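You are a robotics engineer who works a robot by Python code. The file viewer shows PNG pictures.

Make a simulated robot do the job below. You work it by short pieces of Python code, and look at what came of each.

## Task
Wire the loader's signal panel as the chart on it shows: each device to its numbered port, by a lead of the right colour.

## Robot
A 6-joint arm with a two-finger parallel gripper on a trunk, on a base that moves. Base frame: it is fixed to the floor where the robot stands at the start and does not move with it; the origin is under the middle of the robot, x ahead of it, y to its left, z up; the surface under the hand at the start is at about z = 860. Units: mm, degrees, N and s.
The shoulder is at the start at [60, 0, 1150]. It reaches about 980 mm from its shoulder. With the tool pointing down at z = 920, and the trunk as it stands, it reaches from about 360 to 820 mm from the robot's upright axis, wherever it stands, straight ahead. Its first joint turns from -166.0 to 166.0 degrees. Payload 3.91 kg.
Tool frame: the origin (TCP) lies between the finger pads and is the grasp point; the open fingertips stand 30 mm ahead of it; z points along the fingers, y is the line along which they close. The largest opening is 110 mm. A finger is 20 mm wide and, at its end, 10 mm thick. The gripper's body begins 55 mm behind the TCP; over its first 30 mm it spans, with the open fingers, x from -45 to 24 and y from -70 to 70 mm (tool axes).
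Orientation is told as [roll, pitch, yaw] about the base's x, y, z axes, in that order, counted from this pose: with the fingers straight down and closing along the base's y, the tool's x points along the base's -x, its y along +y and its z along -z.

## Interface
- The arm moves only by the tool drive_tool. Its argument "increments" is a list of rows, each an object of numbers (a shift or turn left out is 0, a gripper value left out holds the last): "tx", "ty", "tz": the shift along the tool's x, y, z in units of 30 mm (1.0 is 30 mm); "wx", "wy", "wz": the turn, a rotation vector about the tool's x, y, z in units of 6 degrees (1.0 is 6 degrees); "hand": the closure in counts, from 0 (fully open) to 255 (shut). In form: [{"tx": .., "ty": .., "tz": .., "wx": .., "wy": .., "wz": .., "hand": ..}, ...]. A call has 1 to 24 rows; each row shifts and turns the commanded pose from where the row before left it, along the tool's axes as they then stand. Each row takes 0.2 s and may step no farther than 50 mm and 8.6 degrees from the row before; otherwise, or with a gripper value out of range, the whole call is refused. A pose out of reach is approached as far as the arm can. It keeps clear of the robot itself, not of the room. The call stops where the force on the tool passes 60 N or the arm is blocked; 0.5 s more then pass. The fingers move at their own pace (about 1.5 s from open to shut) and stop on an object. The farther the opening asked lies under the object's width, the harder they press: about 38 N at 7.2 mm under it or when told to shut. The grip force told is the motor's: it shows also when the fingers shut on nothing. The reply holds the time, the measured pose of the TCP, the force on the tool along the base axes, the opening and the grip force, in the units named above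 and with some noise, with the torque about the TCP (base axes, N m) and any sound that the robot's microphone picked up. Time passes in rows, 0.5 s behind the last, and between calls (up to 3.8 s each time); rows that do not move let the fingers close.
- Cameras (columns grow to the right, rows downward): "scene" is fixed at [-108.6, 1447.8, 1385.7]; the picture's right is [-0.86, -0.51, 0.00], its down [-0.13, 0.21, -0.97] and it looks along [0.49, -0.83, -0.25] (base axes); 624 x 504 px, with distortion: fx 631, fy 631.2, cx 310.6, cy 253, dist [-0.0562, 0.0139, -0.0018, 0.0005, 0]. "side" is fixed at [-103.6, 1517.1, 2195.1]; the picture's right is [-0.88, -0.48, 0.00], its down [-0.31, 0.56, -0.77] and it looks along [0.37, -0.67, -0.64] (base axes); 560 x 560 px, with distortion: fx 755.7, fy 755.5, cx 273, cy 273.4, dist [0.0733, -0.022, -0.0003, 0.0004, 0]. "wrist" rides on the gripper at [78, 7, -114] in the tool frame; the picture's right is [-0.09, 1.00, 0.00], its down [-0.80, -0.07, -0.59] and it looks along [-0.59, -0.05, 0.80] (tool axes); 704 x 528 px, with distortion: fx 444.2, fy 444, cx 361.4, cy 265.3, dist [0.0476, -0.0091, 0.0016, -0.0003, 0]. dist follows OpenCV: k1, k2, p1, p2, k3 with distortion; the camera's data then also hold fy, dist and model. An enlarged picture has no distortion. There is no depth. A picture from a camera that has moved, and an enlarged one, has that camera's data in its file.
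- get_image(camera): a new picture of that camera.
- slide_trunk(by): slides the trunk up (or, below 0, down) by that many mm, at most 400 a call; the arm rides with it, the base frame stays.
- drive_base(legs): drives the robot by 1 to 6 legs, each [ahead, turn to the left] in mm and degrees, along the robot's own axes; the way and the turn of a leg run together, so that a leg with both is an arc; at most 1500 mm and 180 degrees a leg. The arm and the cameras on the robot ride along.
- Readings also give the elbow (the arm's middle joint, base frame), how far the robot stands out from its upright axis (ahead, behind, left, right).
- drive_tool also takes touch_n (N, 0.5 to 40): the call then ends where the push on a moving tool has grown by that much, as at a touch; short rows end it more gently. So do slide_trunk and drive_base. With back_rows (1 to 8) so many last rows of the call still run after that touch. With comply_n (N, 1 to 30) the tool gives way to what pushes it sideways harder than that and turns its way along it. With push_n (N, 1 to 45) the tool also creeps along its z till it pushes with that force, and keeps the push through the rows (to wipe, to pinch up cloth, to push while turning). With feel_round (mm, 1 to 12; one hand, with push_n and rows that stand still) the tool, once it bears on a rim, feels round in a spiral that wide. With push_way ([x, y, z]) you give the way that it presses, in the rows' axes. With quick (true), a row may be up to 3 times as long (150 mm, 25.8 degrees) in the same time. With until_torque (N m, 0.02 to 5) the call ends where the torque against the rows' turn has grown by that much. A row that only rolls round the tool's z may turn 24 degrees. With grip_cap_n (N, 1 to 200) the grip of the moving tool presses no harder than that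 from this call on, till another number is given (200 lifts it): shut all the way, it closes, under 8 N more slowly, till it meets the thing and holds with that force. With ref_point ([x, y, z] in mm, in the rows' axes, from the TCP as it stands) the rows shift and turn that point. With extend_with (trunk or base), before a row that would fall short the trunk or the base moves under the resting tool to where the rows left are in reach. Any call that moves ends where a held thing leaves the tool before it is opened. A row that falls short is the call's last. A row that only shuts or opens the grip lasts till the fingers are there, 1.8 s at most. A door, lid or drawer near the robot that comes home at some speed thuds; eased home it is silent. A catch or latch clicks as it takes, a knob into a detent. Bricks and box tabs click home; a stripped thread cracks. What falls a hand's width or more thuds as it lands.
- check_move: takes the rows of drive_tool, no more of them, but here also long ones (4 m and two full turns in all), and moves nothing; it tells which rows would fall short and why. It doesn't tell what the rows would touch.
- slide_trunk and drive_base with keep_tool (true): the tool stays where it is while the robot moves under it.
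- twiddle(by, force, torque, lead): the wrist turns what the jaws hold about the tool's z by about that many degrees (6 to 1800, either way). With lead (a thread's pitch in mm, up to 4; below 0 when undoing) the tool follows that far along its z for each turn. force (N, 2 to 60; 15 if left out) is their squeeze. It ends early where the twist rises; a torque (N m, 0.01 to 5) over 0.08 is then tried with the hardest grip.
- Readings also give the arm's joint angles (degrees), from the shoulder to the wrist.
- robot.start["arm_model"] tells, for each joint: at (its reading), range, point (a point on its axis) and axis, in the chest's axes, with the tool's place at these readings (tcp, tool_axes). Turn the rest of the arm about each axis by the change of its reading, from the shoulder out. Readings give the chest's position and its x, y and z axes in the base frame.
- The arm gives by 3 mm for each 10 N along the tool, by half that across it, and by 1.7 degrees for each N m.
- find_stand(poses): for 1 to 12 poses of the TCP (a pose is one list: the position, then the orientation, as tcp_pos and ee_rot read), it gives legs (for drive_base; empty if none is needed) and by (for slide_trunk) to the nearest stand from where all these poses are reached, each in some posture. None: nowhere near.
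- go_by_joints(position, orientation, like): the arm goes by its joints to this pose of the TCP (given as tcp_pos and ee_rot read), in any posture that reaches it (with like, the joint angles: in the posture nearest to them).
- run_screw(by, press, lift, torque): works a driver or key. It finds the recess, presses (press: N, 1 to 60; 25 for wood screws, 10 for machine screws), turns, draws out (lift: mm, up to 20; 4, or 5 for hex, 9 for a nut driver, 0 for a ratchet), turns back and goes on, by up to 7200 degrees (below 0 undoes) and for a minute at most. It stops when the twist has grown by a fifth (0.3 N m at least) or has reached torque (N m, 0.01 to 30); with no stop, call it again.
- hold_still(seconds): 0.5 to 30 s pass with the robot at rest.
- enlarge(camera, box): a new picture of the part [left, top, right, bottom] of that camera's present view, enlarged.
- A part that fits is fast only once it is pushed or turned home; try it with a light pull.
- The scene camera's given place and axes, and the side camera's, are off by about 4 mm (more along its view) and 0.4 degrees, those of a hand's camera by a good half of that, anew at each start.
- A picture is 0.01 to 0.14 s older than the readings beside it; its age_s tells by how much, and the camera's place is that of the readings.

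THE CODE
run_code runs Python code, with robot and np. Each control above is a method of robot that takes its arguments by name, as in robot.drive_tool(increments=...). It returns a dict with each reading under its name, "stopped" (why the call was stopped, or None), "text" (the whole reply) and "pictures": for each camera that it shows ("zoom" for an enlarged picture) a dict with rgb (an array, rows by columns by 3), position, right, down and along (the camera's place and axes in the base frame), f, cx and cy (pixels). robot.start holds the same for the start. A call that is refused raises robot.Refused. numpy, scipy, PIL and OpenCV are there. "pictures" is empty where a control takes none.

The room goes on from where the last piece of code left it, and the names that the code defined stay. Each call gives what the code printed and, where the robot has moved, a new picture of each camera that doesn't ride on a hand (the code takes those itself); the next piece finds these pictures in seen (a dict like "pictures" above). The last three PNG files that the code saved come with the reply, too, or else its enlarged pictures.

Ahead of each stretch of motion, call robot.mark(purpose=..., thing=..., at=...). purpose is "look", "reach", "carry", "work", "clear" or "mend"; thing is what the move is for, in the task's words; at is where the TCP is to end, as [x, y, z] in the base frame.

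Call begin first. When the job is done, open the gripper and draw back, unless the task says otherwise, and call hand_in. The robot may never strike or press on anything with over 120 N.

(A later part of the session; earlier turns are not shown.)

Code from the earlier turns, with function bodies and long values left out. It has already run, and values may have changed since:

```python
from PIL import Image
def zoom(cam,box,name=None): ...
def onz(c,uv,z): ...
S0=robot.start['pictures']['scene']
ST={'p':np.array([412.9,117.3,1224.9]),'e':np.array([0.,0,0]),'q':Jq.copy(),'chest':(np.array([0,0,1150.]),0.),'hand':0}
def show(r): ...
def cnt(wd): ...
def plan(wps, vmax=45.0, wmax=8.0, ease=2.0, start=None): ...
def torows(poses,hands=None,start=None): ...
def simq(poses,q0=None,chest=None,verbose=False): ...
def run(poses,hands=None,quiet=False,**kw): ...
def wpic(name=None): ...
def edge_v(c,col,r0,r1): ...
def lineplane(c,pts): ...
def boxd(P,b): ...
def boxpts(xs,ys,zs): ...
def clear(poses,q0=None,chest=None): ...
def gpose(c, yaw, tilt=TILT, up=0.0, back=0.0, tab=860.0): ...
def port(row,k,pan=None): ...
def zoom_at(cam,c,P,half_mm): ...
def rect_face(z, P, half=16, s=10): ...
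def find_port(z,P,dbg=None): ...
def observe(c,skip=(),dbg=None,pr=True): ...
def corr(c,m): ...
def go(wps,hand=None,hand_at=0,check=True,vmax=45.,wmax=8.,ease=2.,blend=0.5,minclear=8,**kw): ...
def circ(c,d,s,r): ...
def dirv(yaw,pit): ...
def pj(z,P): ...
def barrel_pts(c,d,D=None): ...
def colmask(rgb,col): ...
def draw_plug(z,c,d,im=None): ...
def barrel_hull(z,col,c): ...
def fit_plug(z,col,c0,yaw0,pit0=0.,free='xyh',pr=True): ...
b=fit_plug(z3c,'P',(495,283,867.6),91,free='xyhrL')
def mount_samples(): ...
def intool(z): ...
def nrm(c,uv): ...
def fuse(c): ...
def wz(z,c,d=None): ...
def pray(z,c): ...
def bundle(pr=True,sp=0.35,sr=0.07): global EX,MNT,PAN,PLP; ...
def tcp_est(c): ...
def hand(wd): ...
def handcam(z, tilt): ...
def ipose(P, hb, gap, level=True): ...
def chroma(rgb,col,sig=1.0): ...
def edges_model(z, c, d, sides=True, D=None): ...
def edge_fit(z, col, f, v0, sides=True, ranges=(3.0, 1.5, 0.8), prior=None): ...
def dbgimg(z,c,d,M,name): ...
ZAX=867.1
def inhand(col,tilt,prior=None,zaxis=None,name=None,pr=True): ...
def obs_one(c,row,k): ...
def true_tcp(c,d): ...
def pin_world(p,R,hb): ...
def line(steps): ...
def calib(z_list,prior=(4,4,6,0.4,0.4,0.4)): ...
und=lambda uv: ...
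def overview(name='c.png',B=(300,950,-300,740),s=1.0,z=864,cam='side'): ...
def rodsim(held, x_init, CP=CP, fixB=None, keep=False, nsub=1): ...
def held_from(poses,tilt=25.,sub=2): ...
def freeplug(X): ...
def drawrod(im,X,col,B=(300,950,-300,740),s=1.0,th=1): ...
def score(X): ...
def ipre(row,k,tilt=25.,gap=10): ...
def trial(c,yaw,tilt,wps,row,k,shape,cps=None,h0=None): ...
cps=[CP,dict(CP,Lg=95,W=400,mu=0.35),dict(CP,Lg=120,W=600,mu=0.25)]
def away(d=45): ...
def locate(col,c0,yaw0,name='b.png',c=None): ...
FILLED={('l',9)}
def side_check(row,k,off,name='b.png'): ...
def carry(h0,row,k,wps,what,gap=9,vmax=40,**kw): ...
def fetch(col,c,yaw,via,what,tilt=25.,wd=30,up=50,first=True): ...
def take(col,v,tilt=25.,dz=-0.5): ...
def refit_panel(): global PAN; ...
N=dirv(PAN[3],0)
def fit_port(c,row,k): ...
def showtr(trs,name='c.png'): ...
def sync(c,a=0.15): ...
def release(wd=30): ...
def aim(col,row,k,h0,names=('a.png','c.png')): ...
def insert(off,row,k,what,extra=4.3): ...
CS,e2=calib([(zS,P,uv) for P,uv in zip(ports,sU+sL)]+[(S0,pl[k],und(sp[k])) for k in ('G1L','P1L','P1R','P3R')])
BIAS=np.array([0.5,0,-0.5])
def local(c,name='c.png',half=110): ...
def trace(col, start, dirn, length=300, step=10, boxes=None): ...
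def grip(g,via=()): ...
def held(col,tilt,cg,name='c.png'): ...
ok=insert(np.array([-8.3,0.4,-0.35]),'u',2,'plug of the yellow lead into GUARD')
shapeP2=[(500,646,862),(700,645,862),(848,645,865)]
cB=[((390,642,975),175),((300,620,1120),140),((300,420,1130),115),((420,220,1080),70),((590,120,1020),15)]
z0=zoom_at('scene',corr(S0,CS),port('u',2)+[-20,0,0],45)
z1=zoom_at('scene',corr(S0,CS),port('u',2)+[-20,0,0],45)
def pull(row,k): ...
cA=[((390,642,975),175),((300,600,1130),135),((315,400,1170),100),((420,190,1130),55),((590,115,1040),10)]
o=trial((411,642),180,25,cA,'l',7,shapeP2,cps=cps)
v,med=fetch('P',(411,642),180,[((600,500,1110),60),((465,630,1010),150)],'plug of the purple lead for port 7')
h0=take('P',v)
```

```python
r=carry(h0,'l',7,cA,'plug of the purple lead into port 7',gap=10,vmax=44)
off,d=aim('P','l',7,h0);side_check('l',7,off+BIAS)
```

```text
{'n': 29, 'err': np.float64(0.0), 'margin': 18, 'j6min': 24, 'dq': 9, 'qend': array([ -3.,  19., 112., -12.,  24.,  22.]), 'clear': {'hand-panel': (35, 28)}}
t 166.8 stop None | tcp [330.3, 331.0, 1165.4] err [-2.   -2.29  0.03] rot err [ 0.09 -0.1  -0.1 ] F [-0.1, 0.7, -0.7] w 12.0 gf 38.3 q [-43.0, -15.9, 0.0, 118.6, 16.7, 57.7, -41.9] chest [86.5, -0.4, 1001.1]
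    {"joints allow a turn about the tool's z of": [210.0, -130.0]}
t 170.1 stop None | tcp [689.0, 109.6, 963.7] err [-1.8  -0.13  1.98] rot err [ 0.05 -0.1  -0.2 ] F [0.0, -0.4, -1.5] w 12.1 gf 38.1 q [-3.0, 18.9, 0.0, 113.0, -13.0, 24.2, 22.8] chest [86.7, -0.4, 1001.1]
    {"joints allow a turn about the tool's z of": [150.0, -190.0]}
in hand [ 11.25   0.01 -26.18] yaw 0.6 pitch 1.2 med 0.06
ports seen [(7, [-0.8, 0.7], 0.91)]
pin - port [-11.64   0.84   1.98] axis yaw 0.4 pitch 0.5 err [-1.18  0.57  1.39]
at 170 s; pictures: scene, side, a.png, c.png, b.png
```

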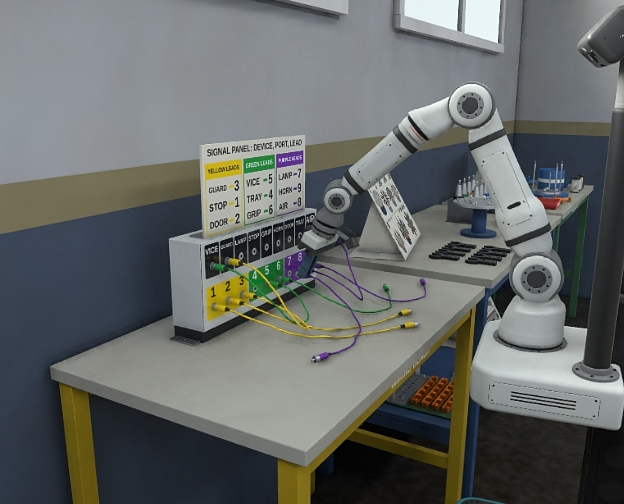

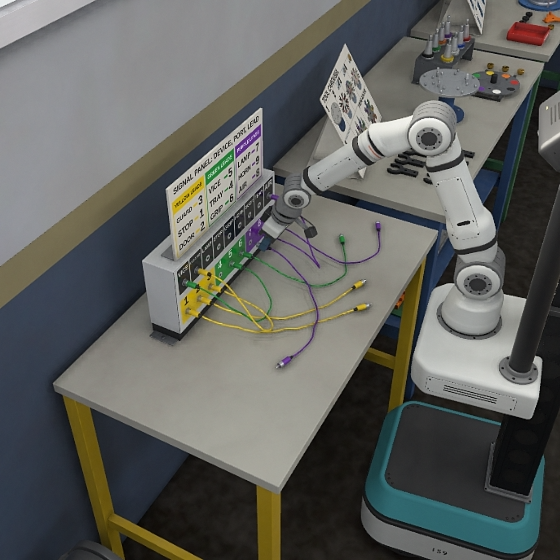

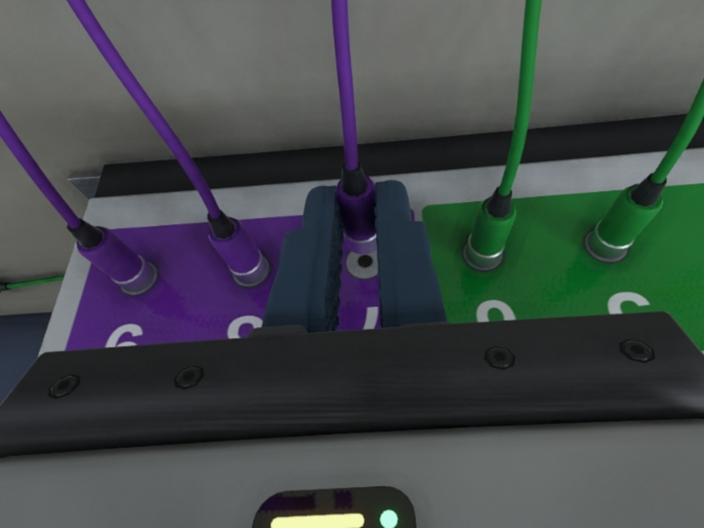

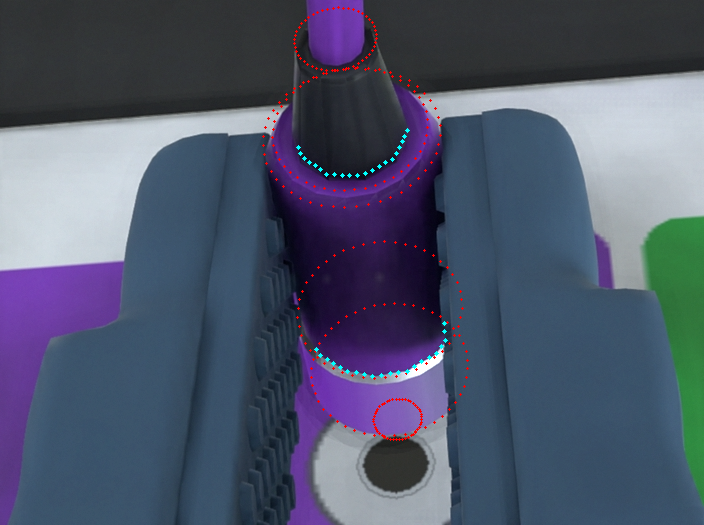

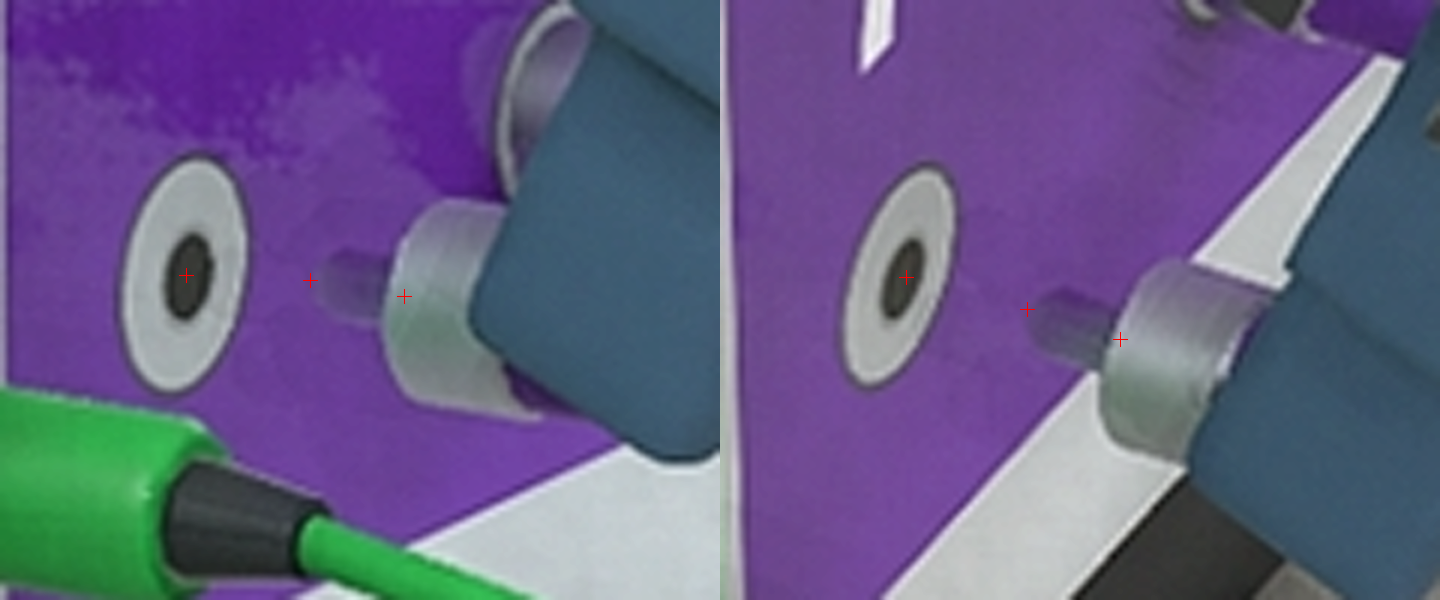

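```python
ok=insert(off+[0.1,0,-0.4],'l',7,'plug of the purple lead into port 7');print(ok)
base=overview('b.png',z=864)
shapeG3=[(866,-150,862),(856,-100,862),(853,-30,862),(858,100,862),(858,245,865)]
gA=[((858,-215,960),-88),((760,-280,1120),-80),((640,-300,1220),-60),((480,-200,1240),-30),((520,-20,1190),-8),((640,55,1110),0)]
gB=[((858,-215,960),-88),((760,-280,1120),-80),((660,-310,1230),-60),((560,-230,1260),-30),((560,-40,1200),-8),((645,55,1110),0)]
showtr([[trial((868,-198),-88,22,gA,'u',8,shapeG3,cps=cps)],[trial((868,-198),-88,22,gB,'u',8,shapeG3,cps=cps)]])
```

```text
t 172.4 stop None | tcp [712.3, 109.6, 961.5] err [-4.68  0.36  0.2 ] rot err [-0.06 -0.68 -0.26] F [-13.0, 0.2, 1.0] w 12.1 gf 38.5 q [-2.3, 22.0, 0.0, 108.3, -11.1, 26.3, 20.3] chest [88.2, 1.3, 1000.9]
    {'mean force': [-12.56, 0.34, 0.64], "joints allow a turn about the tool's z of": [150.0, -190.0], 'heard': 'snap'}
travel 23.0 of 21.5 heard snap
t 173.3 stop None | tcp [711.9, 109.4, 961.0] err [ 1.99  0.19 -0.3 ] rot err [-0.06  0.12  0.14] F [1.4, 1.3, 1.0] w 12.1 gf 38.0 q [-2.2, 21.5, 0.0, 109.3, -11.2, 24.9, 20.5] chest [87.9, 0.0, 1000.7]
    {'mean force': [1.73, 1.09, 0.35], "joints allow a turn about the tool's z of": [150.0, -190.0]}
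pull 1.7 N, gave 0.4 mm
True
[(array([ 619., -120.,  866.]), -42), (array([ 628., -126.,  866.]), -45), (array([ 606., -114.,  866.]), -43)] {'n': 29, 'err': np.float64(0.0), 'margin': 33, 'j6min': 40, 'dq': 9, 'clear': {'hand-panel': (27, 0), 'arm-panel': (23, 0), 'arm-chart': (46, 0), 'hand-chart': (48, 28)}}
[(array([ 674., -118.,  866.]), -34), (array([ 683., -123.,  866.]), -37), (array([ 661., -115.,  866.]), -32)] {'n': 28, 'err': np.float64(0.0), 'margin': 38, 'j6min': 40, 'dq': 10, 'clear': {'hand-panel': (27, 0), 'arm-panel': (23, 0), 'arm-chart': (46, 0), 'hand-chart': (48, 27)}}
   regrasp [ 619. -120.  866.] -42 (array([ 18.21,  19.16, 127.25, -48.13,  18.  ,  77.18]), np.float64(0.0), 20)
   regrasp [ 674. -118.  866.] -34 (array([ 18.4 ,  23.95, 118.91, -36.28,  17.44,  57.73]), np.float64(0.0), 28)
at 173 s; pictures: scene, side, b.png, c.png
```

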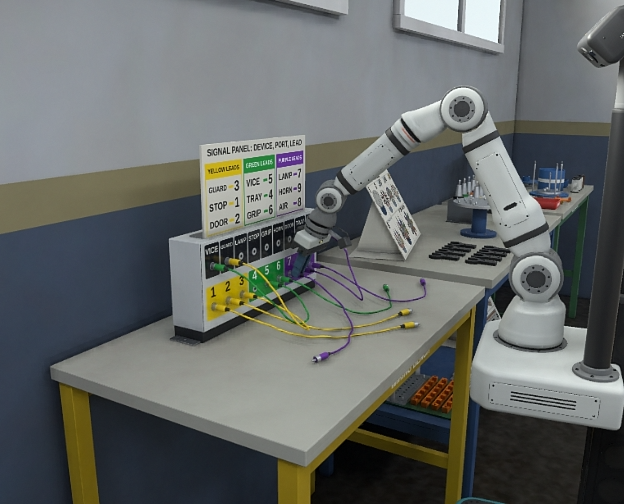

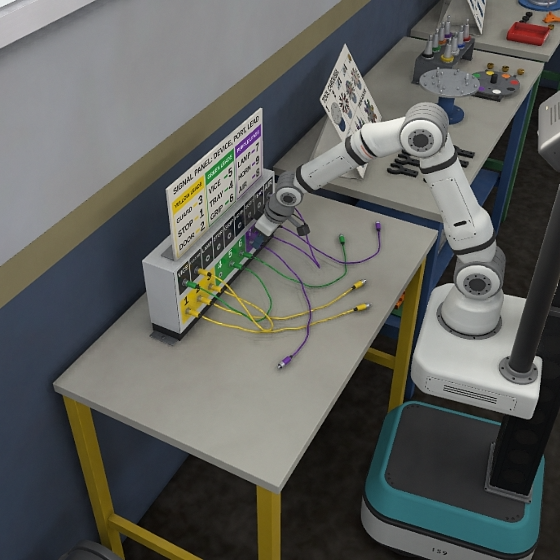

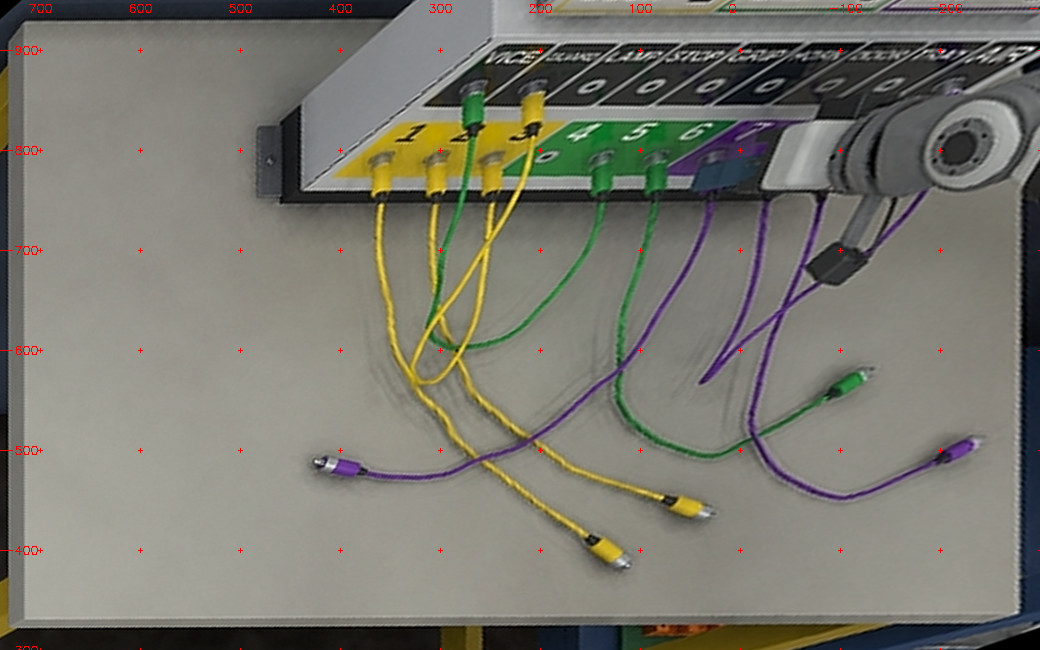

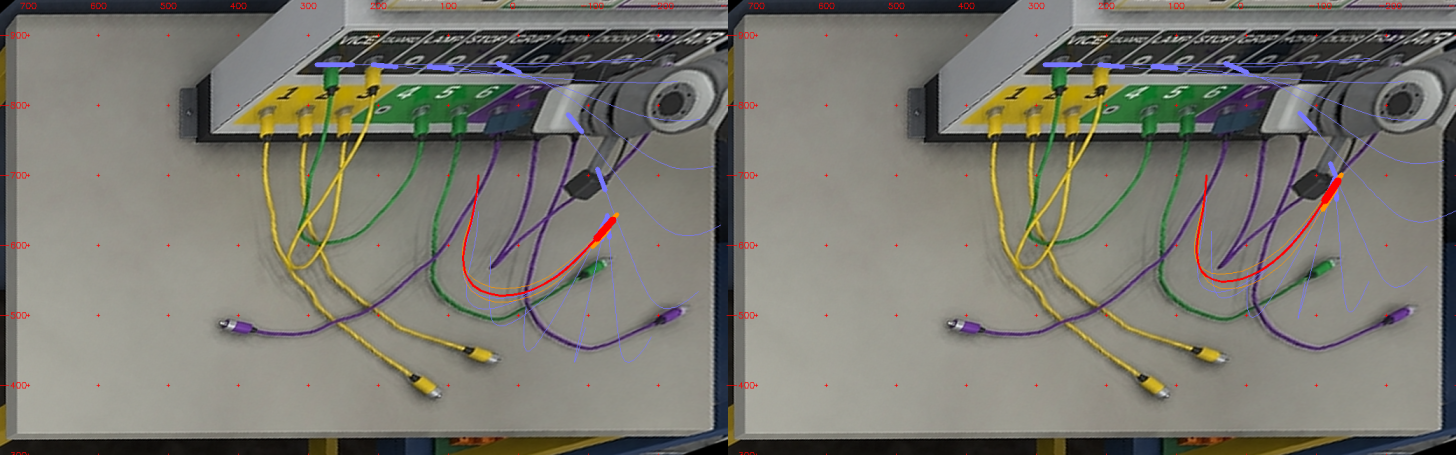

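```python
gC=[((860,-220,960),-88),((790,-295,1090),-85),((690,-360,1200),-70),((570,-300,1250),-40),((560,-70,1200),-10),((645,55,1110),0)]
o=trial((868,-198),-88,22,gC,'u',8,shapeG3,cps=cps)
release(30)
c=np.array([868,-198.]);g=gpose(c,-88,22);pre=gpose(c,-88,22,up=50)
robot.mark(purpose='reach',thing='plug of the green lead for TRAY',at=list(map(float,g[0])))
r=go([away(50),((660,70,1110),(-5,24,0)),((680,-130,1110),(-35,23,0)),((790,-205,1030),(-72,22,0)),pre],minclear=12)
v,med=locate('G',c,-88)
zoom('side',[250,130,400,250],'c.png');
```

```text
[(array([ 688., -140.,  866.]), -38), (array([ 695., -145.,  866.]), -41), (array([ 677., -136.,  866.]), -34)] {'n': 29, 'err': np.float64(0.0), 'margin': 36, 'j6min': 40, 'dq': 10, 'clear': {'hand-panel': (28, 0), 'arm-panel': (23, 0), 'arm-chart': (47, 0), 'hand-chart': (48, 28)}}
t 174.1 stop None | tcp [710.5, 107.5, 962.0] err [ 0.59 -1.71  0.7 ] rot err [-0.06  0.12  0.14] F [-0.9, -0.6, 0.6] w 30.2 gf 0.0 q [-2.2, 21.4, 0.0, 109.5, -11.2, 24.8, 20.5] chest [87.7, -0.1, 1000.6]
    {'mean force': [0.87, 0.63, 0.08], "joints allow a turn about the tool's z of": [150.0, -190.0]}
{'n': 18, 'err': np.float64(0.0), 'margin': 37, 'j6min': 26, 'dq': 9, 'qend': array([ 19.,  58.,  45., -23.,  73.,  84.]), 'clear': {'hand-panel': (21, 15), 'hand-chart': (54, 0), 'arm-chart': (44, 17), 'arm-panel': (41, 17)}}
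t 178.3 stop None | tcp [868.8, -190.3, 941.7] err [ 1.12 -1.53 -1.06] rot err [ 0.1 -0.2  0. ] F [0.0, -0.2, 0.2] w 30.2 gf 0.0 q [19.1, 58.3, 0.0, 44.6, -22.3, 73.7, 83.8] chest [87.8, -0.2, 1000.6]
    {"joints allow a turn about the tool's z of": [80.0, -250.0]}
plug [ 866.12 -197.46  -89.69] med 0.050 hull [ 866.15 -198.13  -91.7 ]
at 178 s; pictures: scene, side, a.png, b.png, c.png
```

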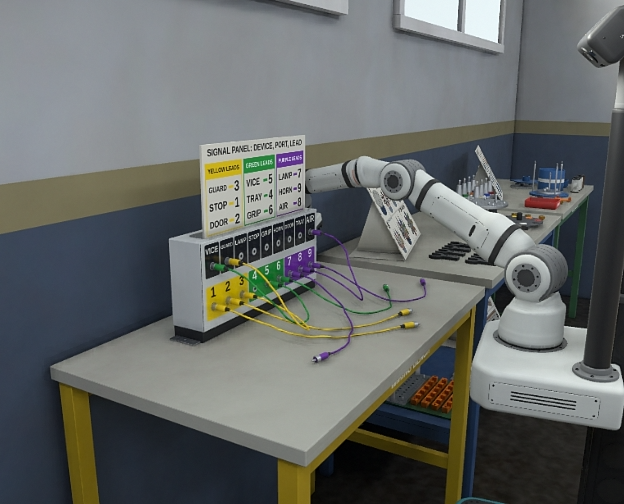

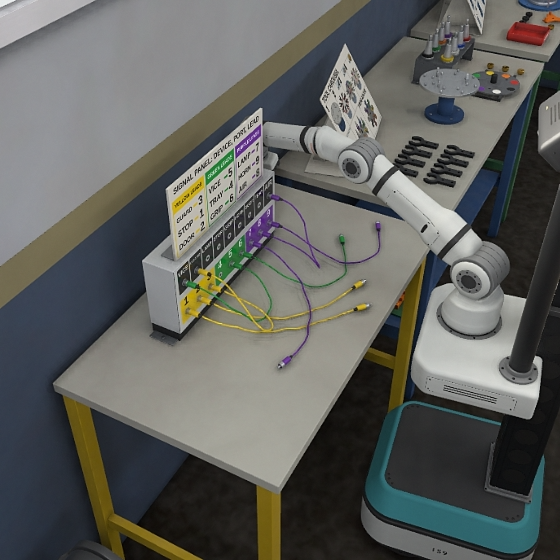

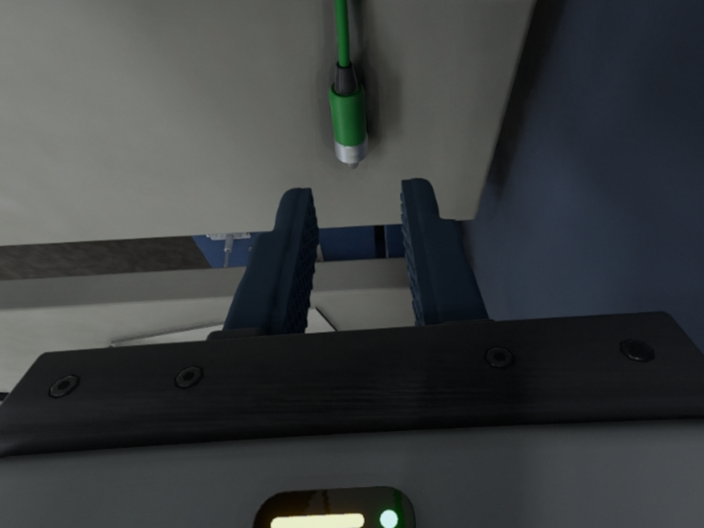

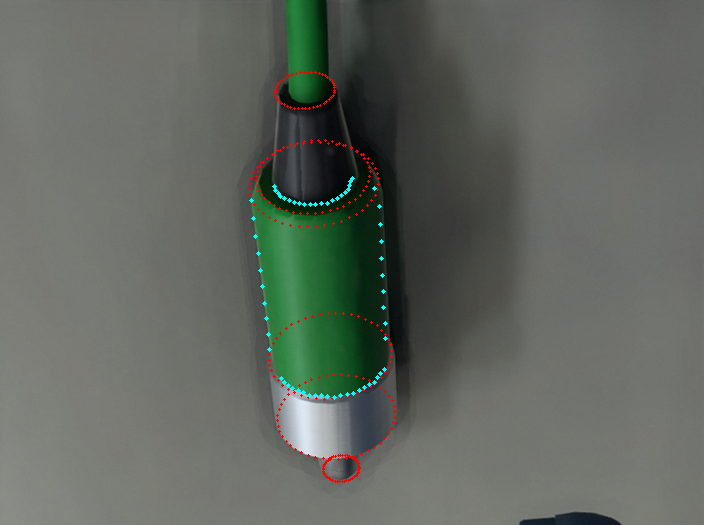

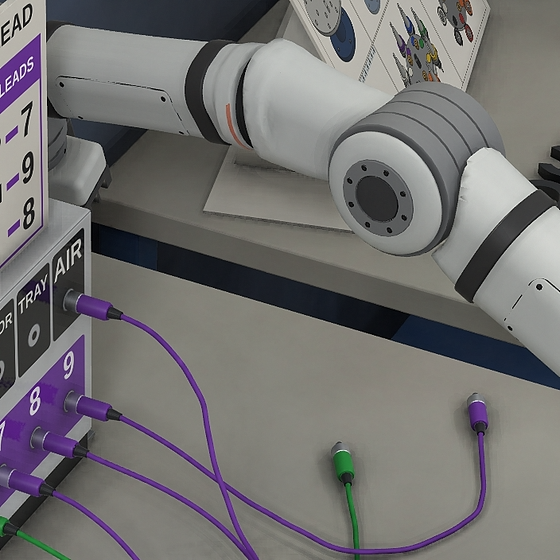

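```python
h0=take('G',np.array([v[0],v[1],-90.]),tilt=22.,dz=-0.3)
pi=ipose(port('u',8),h0,10,level=False)
P=plan([(p,(y,22,0)) for p,y in gC]+[(pi[0]-[18,0,-3],pi[1]),pi],vmax=38);info=clear(P);print(info)
assert info['err']<1 and info['margin']>2 and all(x[0]>=12 for x in info['clear'].values())
k=int(np.argmin([np.linalg.norm(p-[640,-345,1235]) for p,e in P]))+1;print(k,len(P))
robot.mark(purpose='carry',thing='plug of the green lead into TRAY',at=list(map(float,ipose(port('u',8),h0,-10,False)[0])))
r=run(P[:k]);Prest=P[k:]
zoom('side',[240,90,400,260],'a.png');zoom('scene',[280,100,440,300],'b.png');
```

```text
{'n': 5, 'err': np.float64(0.0), 'margin': 42, 'j6min': 69, 'dq': 1, 'qend': array([ 19.,  60.,  48., -23.,  69.,  88.]), 'clear': {'hand-panel': (26, 1), 'arm-panel': (16, 4), 'arm-chart': (43, 4)}}
t 179.6 stop None | tcp [867.0, -187.1, 893.1] err [0.88 1.12 0.64] rot err [ 0.2  0.1 -0.1] F [0.2, -0.2, -0.9] w 30.2 gf 0.0 q [18.9, 60.4, 0.0, 48.4, -23.4, 69.1, 88.3] chest [87.8, -0.1, 1000.7]
    {"joints allow a turn about the tool's z of": [80.0, -260.0]}
t 180.4 stop None | tcp [866.9, -187.1, 893.0] err [0.78 1.12 0.54] rot err [0.2 0.1 0. ] F [0.2, 0.2, 0.7] w 12.3 gf 37.5 q [18.9, 60.3, 0.0, 48.4, -23.4, 69.0, 88.3] chest [87.7, -0.1, 1000.7]
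    {'mean force': [-0.2, 0.22, 0.2], "joints allow a turn about the tool's z of": [80.0, -260.0]}
in hand [  9.93  -0.22 -25.95] yaw 0.6 pitch 0.0 med 0.10
{'n': 31, 'err': np.float64(0.0), 'margin': 36, 'j6min': 40, 'dq': 9, 'qend': array([  4.,  13., 105.,  -3.,  40.,   8.]), 'clear': {'hand-panel': (29, 0), 'arm-panel': (22, 0), 'arm-chart': (46, 0), 'hand-chart': (48, 30)}}
14 31
t 183.9 stop None | tcp [624.6, -343.3, 1229.2] err [-2.82  1.05 -0.68] rot err [-0.35 -0.1  -0.1 ] F [-0.2, 1.3, -0.5] w 12.4 gf 38.0 q [42.7, 17.4, 0.0, 71.1, -9.5, 71.7, 26.0] chest [87.4, -0.1, 1000.6]
    {"joints allow a turn about the tool's z of": [140.0, -190.0]}
at 184 s; pictures: scene, side, c.png, a.png, b.png
```

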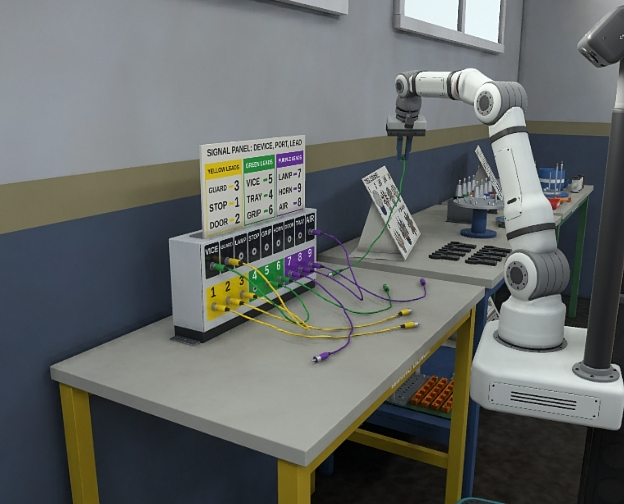

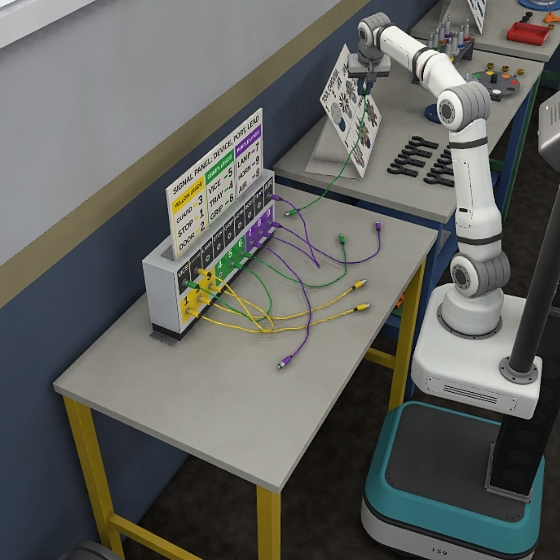

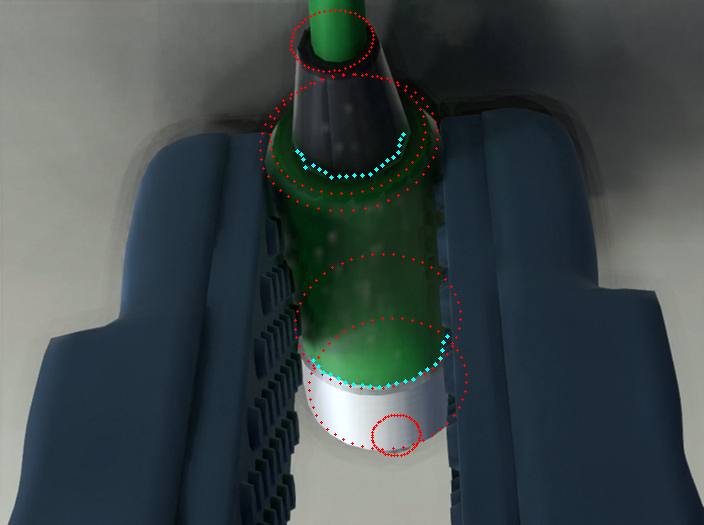

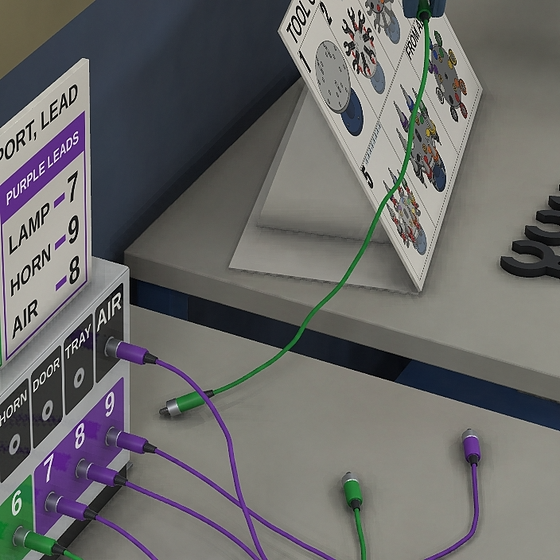

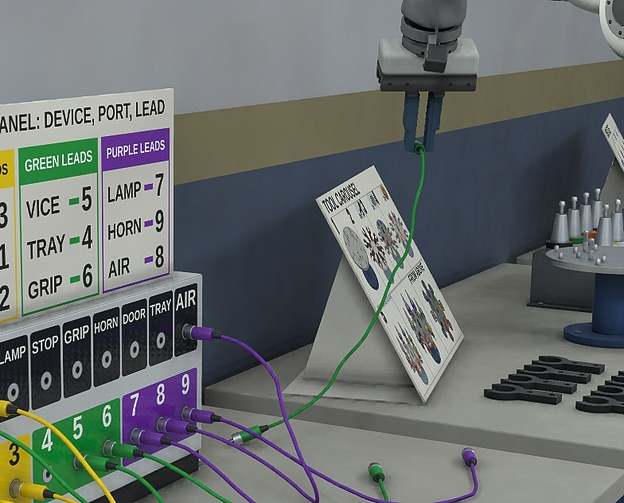

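```python
r=go([(p,(y,22,0)) for p,y in gC[3:]]+[(pi[0]-[18,0,-3],pi[1]),pi],vmax=40)
off,d=aim('G','u',8,h0);side_check('u',8,off+BIAS)
```

```text
{'n': 17, 'err': np.float64(0.0), 'margin': 38, 'j6min': 40, 'dq': 9, 'qend': array([  3.,  13., 105.,  -3.,  40.,   8.]), 'clear': {'hand-panel': (49, 16), 'hand-chart': (48, 16)}}
t 188.2 stop None | tcp [690.4, 56.9, 1052.1] err [-2.03 -0.48 -1.51] rot err [-0.15  0.1  -0.1 ] F [-0.5, -0.4, 0.1] w 12.4 gf 38.3 q [3.5, 12.6, 0.0, 105.4, -3.5, 40.1, 8.0] chest [87.7, 0.0, 1000.7]
    {"joints allow a turn about the tool's z of": [160.0, -180.0]}
in hand [  9.74   0.18 -26.18] yaw 0.1 pitch -0.4 med 0.08
ports seen [(6, [-0.6, -0.5], 0.96), (7, [-0.8, -0.5], 0.96), (8, [-0.9, -0.5], 0.97)]
pin - port [-11.88   0.66  -1.07] axis yaw -0.1 pitch -0.8 err [-1.36  0.9  -0.09]
at 188 s; pictures: scene, side, a.png, c.png, b.png
```

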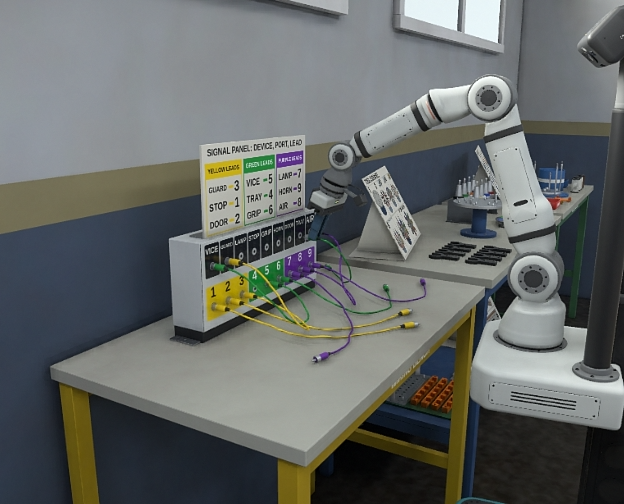

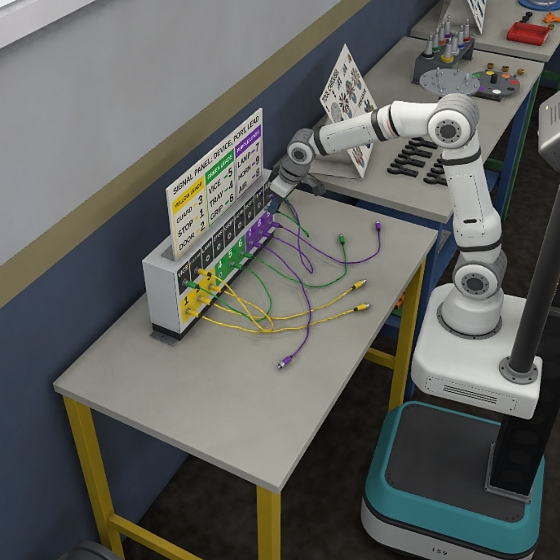

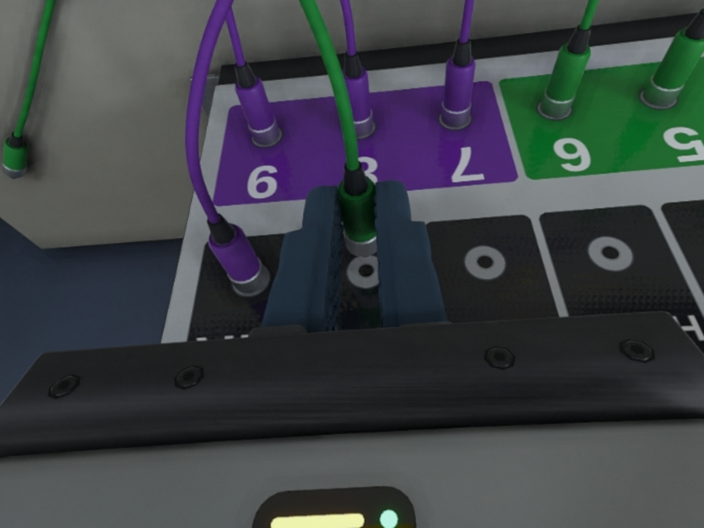

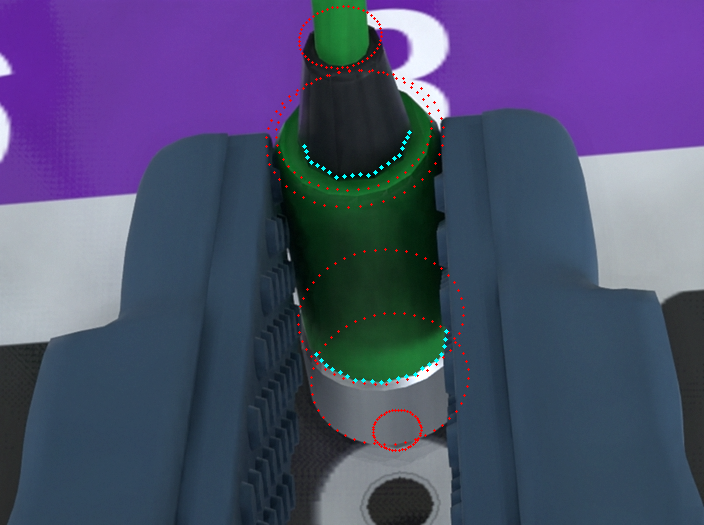

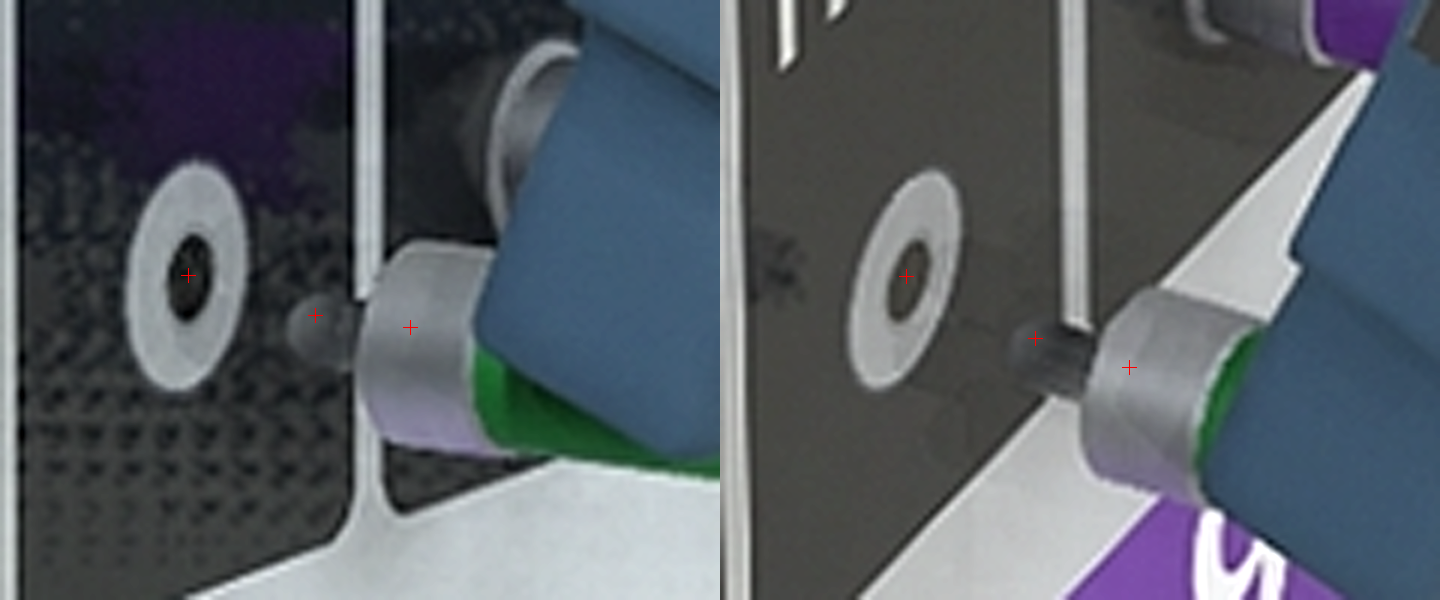

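```python
ok=insert(np.array([-9.1,0.66,-2.4]),'u',8,'plug of the green lead into TRAY');print(ok)
z1=zoom_at('scene',corr(S0,CS),port('u',8)+[-20,0,0],45);Image.fromarray(z1['rgb']).save('a.png')
base=overview('b.png',z=864);zoom('side',[240,160,400,290],'c.png');
```

```text
t 190.4 stop None | tcp [710.4, 57.3, 1057.4] err [-5.64  0.11  1.74] rot err [-0.22 -0.82  0.02] F [-13.1, -0.7, -0.9] w 12.4 gf 38.0 q [3.9, 15.7, 0.0, 100.4, -3.0, 43.0, 7.3] chest [86.5, 1.3, 1000.3]
    {'mean force': [-14.29, -0.33, -0.19], "joints allow a turn about the tool's z of": [160.0, -180.0], 'heard': 'snap'}
travel 19.7 of 19.1 heard snap
t 191.3 stop None | tcp [710.8, 57.5, 1057.6] err [2.56 0.34 1.94] rot err [-0.42  0.08 -0.18] F [3.6, -3.0, -1.4] w 12.3 gf 37.8 q [3.7, 14.9, 0.0, 101.7, -3.6, 41.4, 8.0] chest [88.3, 0.5, 1000.2]
    {'mean force': [3.5, -2.74, -1.42], "joints allow a turn about the tool's z of": [160.0, -180.0]}
pull 3.5 N, gave -0.4 mm
True
at 191 s; pictures: scene, side, a.png, b.png, c.png
```

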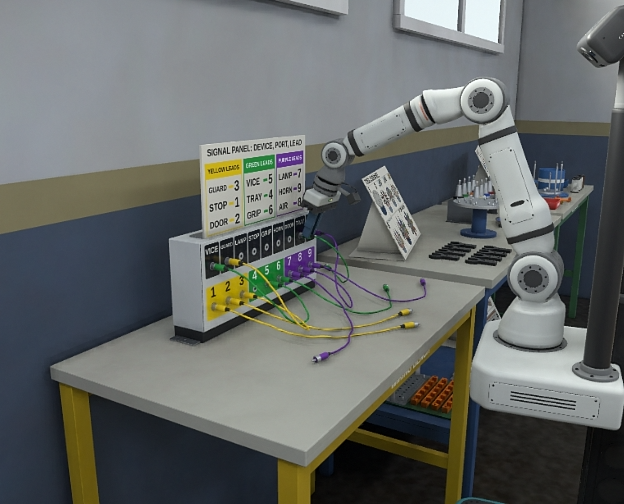

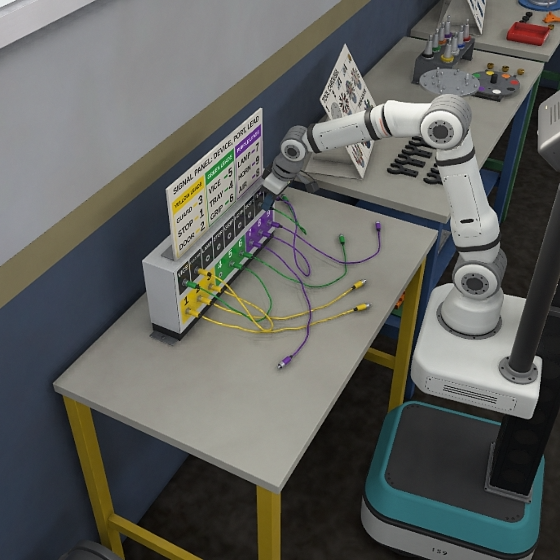

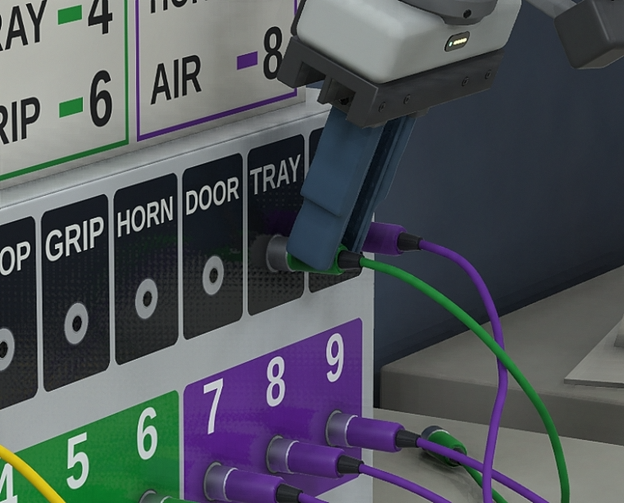

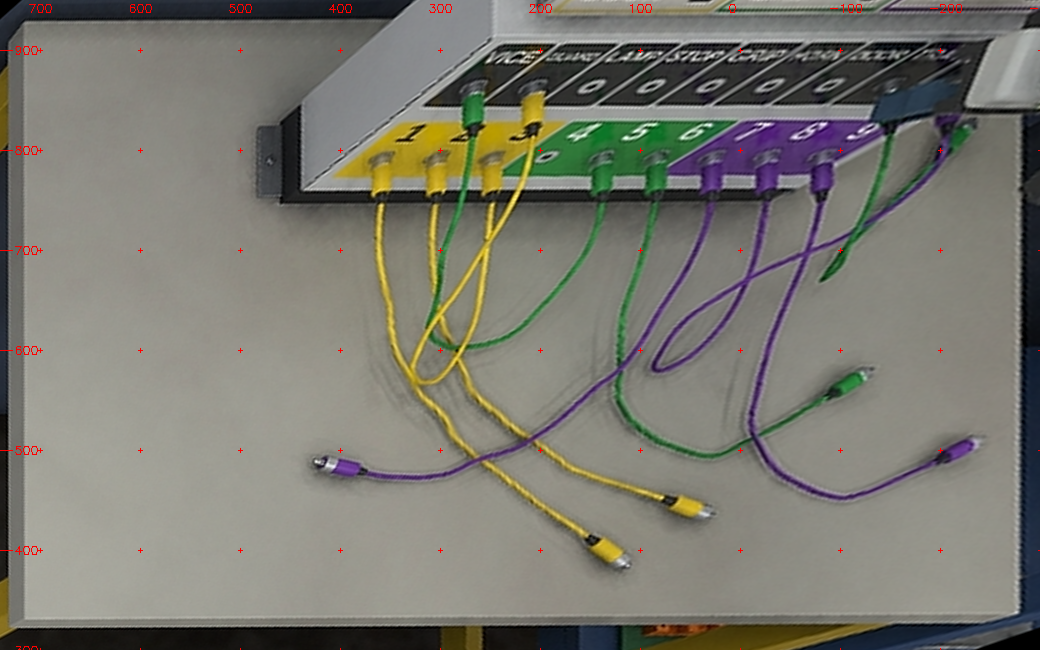

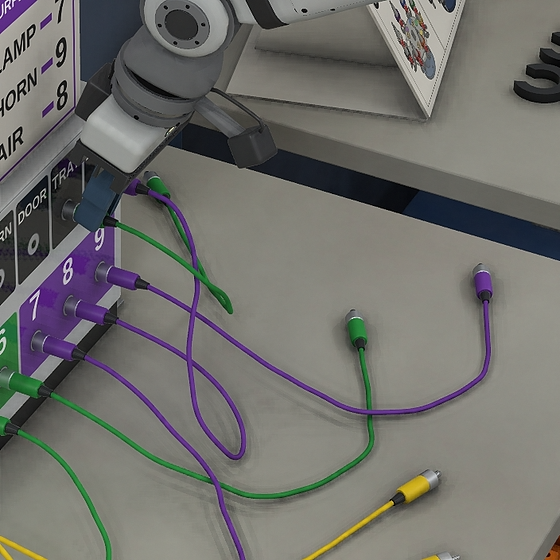

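```python
cw=wpic('a.png');zz=wz(zoom_at('wrist',cw,np.array([813,-222,ZAX]),40),cw)
b=fit_plug(zz,'G',(813,-222,ZAX),-40);Image.fromarray(draw_plug(zz,b['c'],b['d'])).save('b.png')
local((790,-190),half=100)
```

```text
Traceback (most recent call last):
  File "code74", line 2, in <module>
    cw=wpic('a.png');zz=wz(zoom_at('wrist',cw,np.array([813,-222,ZAX]),40),cw)
                        ~~^^^^^^^^^^^^^^^^^^^^^^^^^^^^^^^^^^^^^^^^^^^^^^^^^^^^
  File "code24", line 15, in wz
    return corr(dict(z,**fuse(c)),MNT if d is None else MNT+d)
                ~~~~^^^^^^^^^^^^^
TypeError: 'NoneType' object is not iterable
at 191 s; pictures: a.png
```

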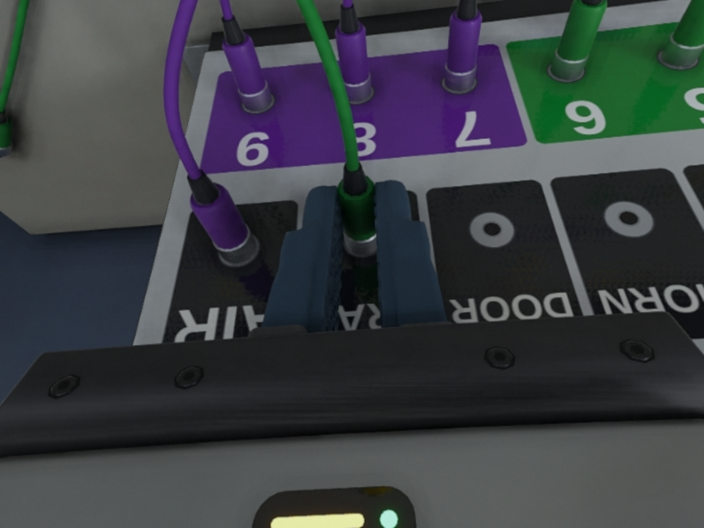

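```python
local((790,-190),half=100)
print(onz(wz(cw,cw),(1,132),ZAX),onz(wz(cw,cw),(3,115),ZAX),onz(wz(cw,cw),(20,10),ZAX))
```

```text
[ 805.35 -207.43  867.1 ] [ 791.31 -194.64  867.1 ] [ 724.41 -130.61  867.1 ]
at 191 s; pictures: c.png
```

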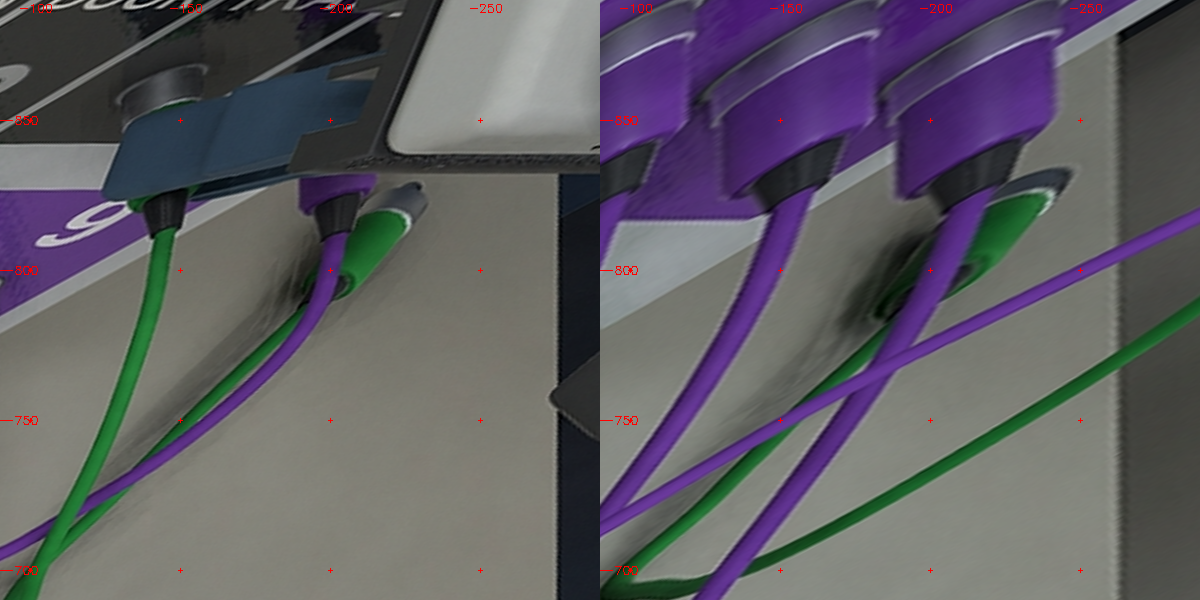

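```python
release(32)
ST['e'][1]=ST['e'][1]
v,med=fetch('G',(806,-210),-42,[((690,-50,1120),-14),((765,-180,1050),-38)],'plug of the green lead for port 4')
assert med<0.16
h0=take('G',v,dz=-0.8)
```

```text
t 192.5 stop None | tcp [709.8, 58.9, 1055.8] err [1.56 1.74 0.14] rot err [-0.22  0.08 -0.38] F [0.6, -0.5, -0.6] w 32.2 gf 0.0 q [3.6, 15.0, 0.0, 101.5, -3.7, 41.6, 8.1] chest [87.8, 0.7, 1000.3]
    {'mean force': [0.09, -0.22, -0.5], "joints allow a turn about the tool's z of": [160.0, -180.0]}
{'n': 12, 'err': np.float64(0.0), 'margin': 45, 'j6min': 37, 'dq': 6, 'qend': array([ 24.,  38.,  85., -19.,  37.,  40.]), 'clear': {'hand-panel': (55, 0), 'hand-chart': (37, 0)}}
t 195.5 stop None | tcp [797.7, -203.9, 943.6] err [-0.36 -1.05  0.98] rot err [ 0.3 -0.1 -0.1] F [0.3, -0.5, 0.1] w 32.2 gf 0.0 q [24.3, 37.5, 0.0, 84.8, -18.6, 36.5, 39.7] chest [87.8, 0.7, 1000.3]
    {"joints allow a turn about the tool's z of": [130.0, -210.0]}
plug [ 802.43 -207.12  -39.73] med 0.077 hull [ 802.77 -207.36  -39.96]
{'n': 5, 'err': np.float64(0.0), 'margin': 59, 'j6min': 30, 'dq': 2, 'qend': array([ 24.,  41.,  88., -21.,  30.,  41.]), 'clear': {}}
t 196.8 stop None | tcp [795.5, -200.0, 891.9] err [1.28 0.3  0.08] rot err [ 0.03  0.1  -0.1 ] F [0.0, -0.2, 0.9] w 32.2 gf 0.1 q [24.3, 40.7, 0.0, 88.0, -20.9, 30.1, 41.1] chest [87.9, 0.7, 1000.3]
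    {"joints allow a turn about the tool's z of": [130.0, -210.0]}
t 197.6 stop None | tcp [795.7, -200.1, 891.7] err [ 1.48  0.2  -0.12] rot err [ 0.03  0.1  -0.1 ] F [-0.5, -1.0, 0.0] w 12.3 gf 38.1 q [24.3, 40.7, 0.0, 88.0, -20.9, 30.1, 41.1] chest [87.8, 0.7, 1000.3]
    {'mean force': [-0.11, 0.0, -0.29], "joints allow a turn about the tool's z of": [130.0, -210.0]}
in hand [  9.43  -0.1  -24.78] yaw 0.5 pitch 0.0 med 0.13
at 198 s; pictures: scene, side, a.png, b.png, c.png
```

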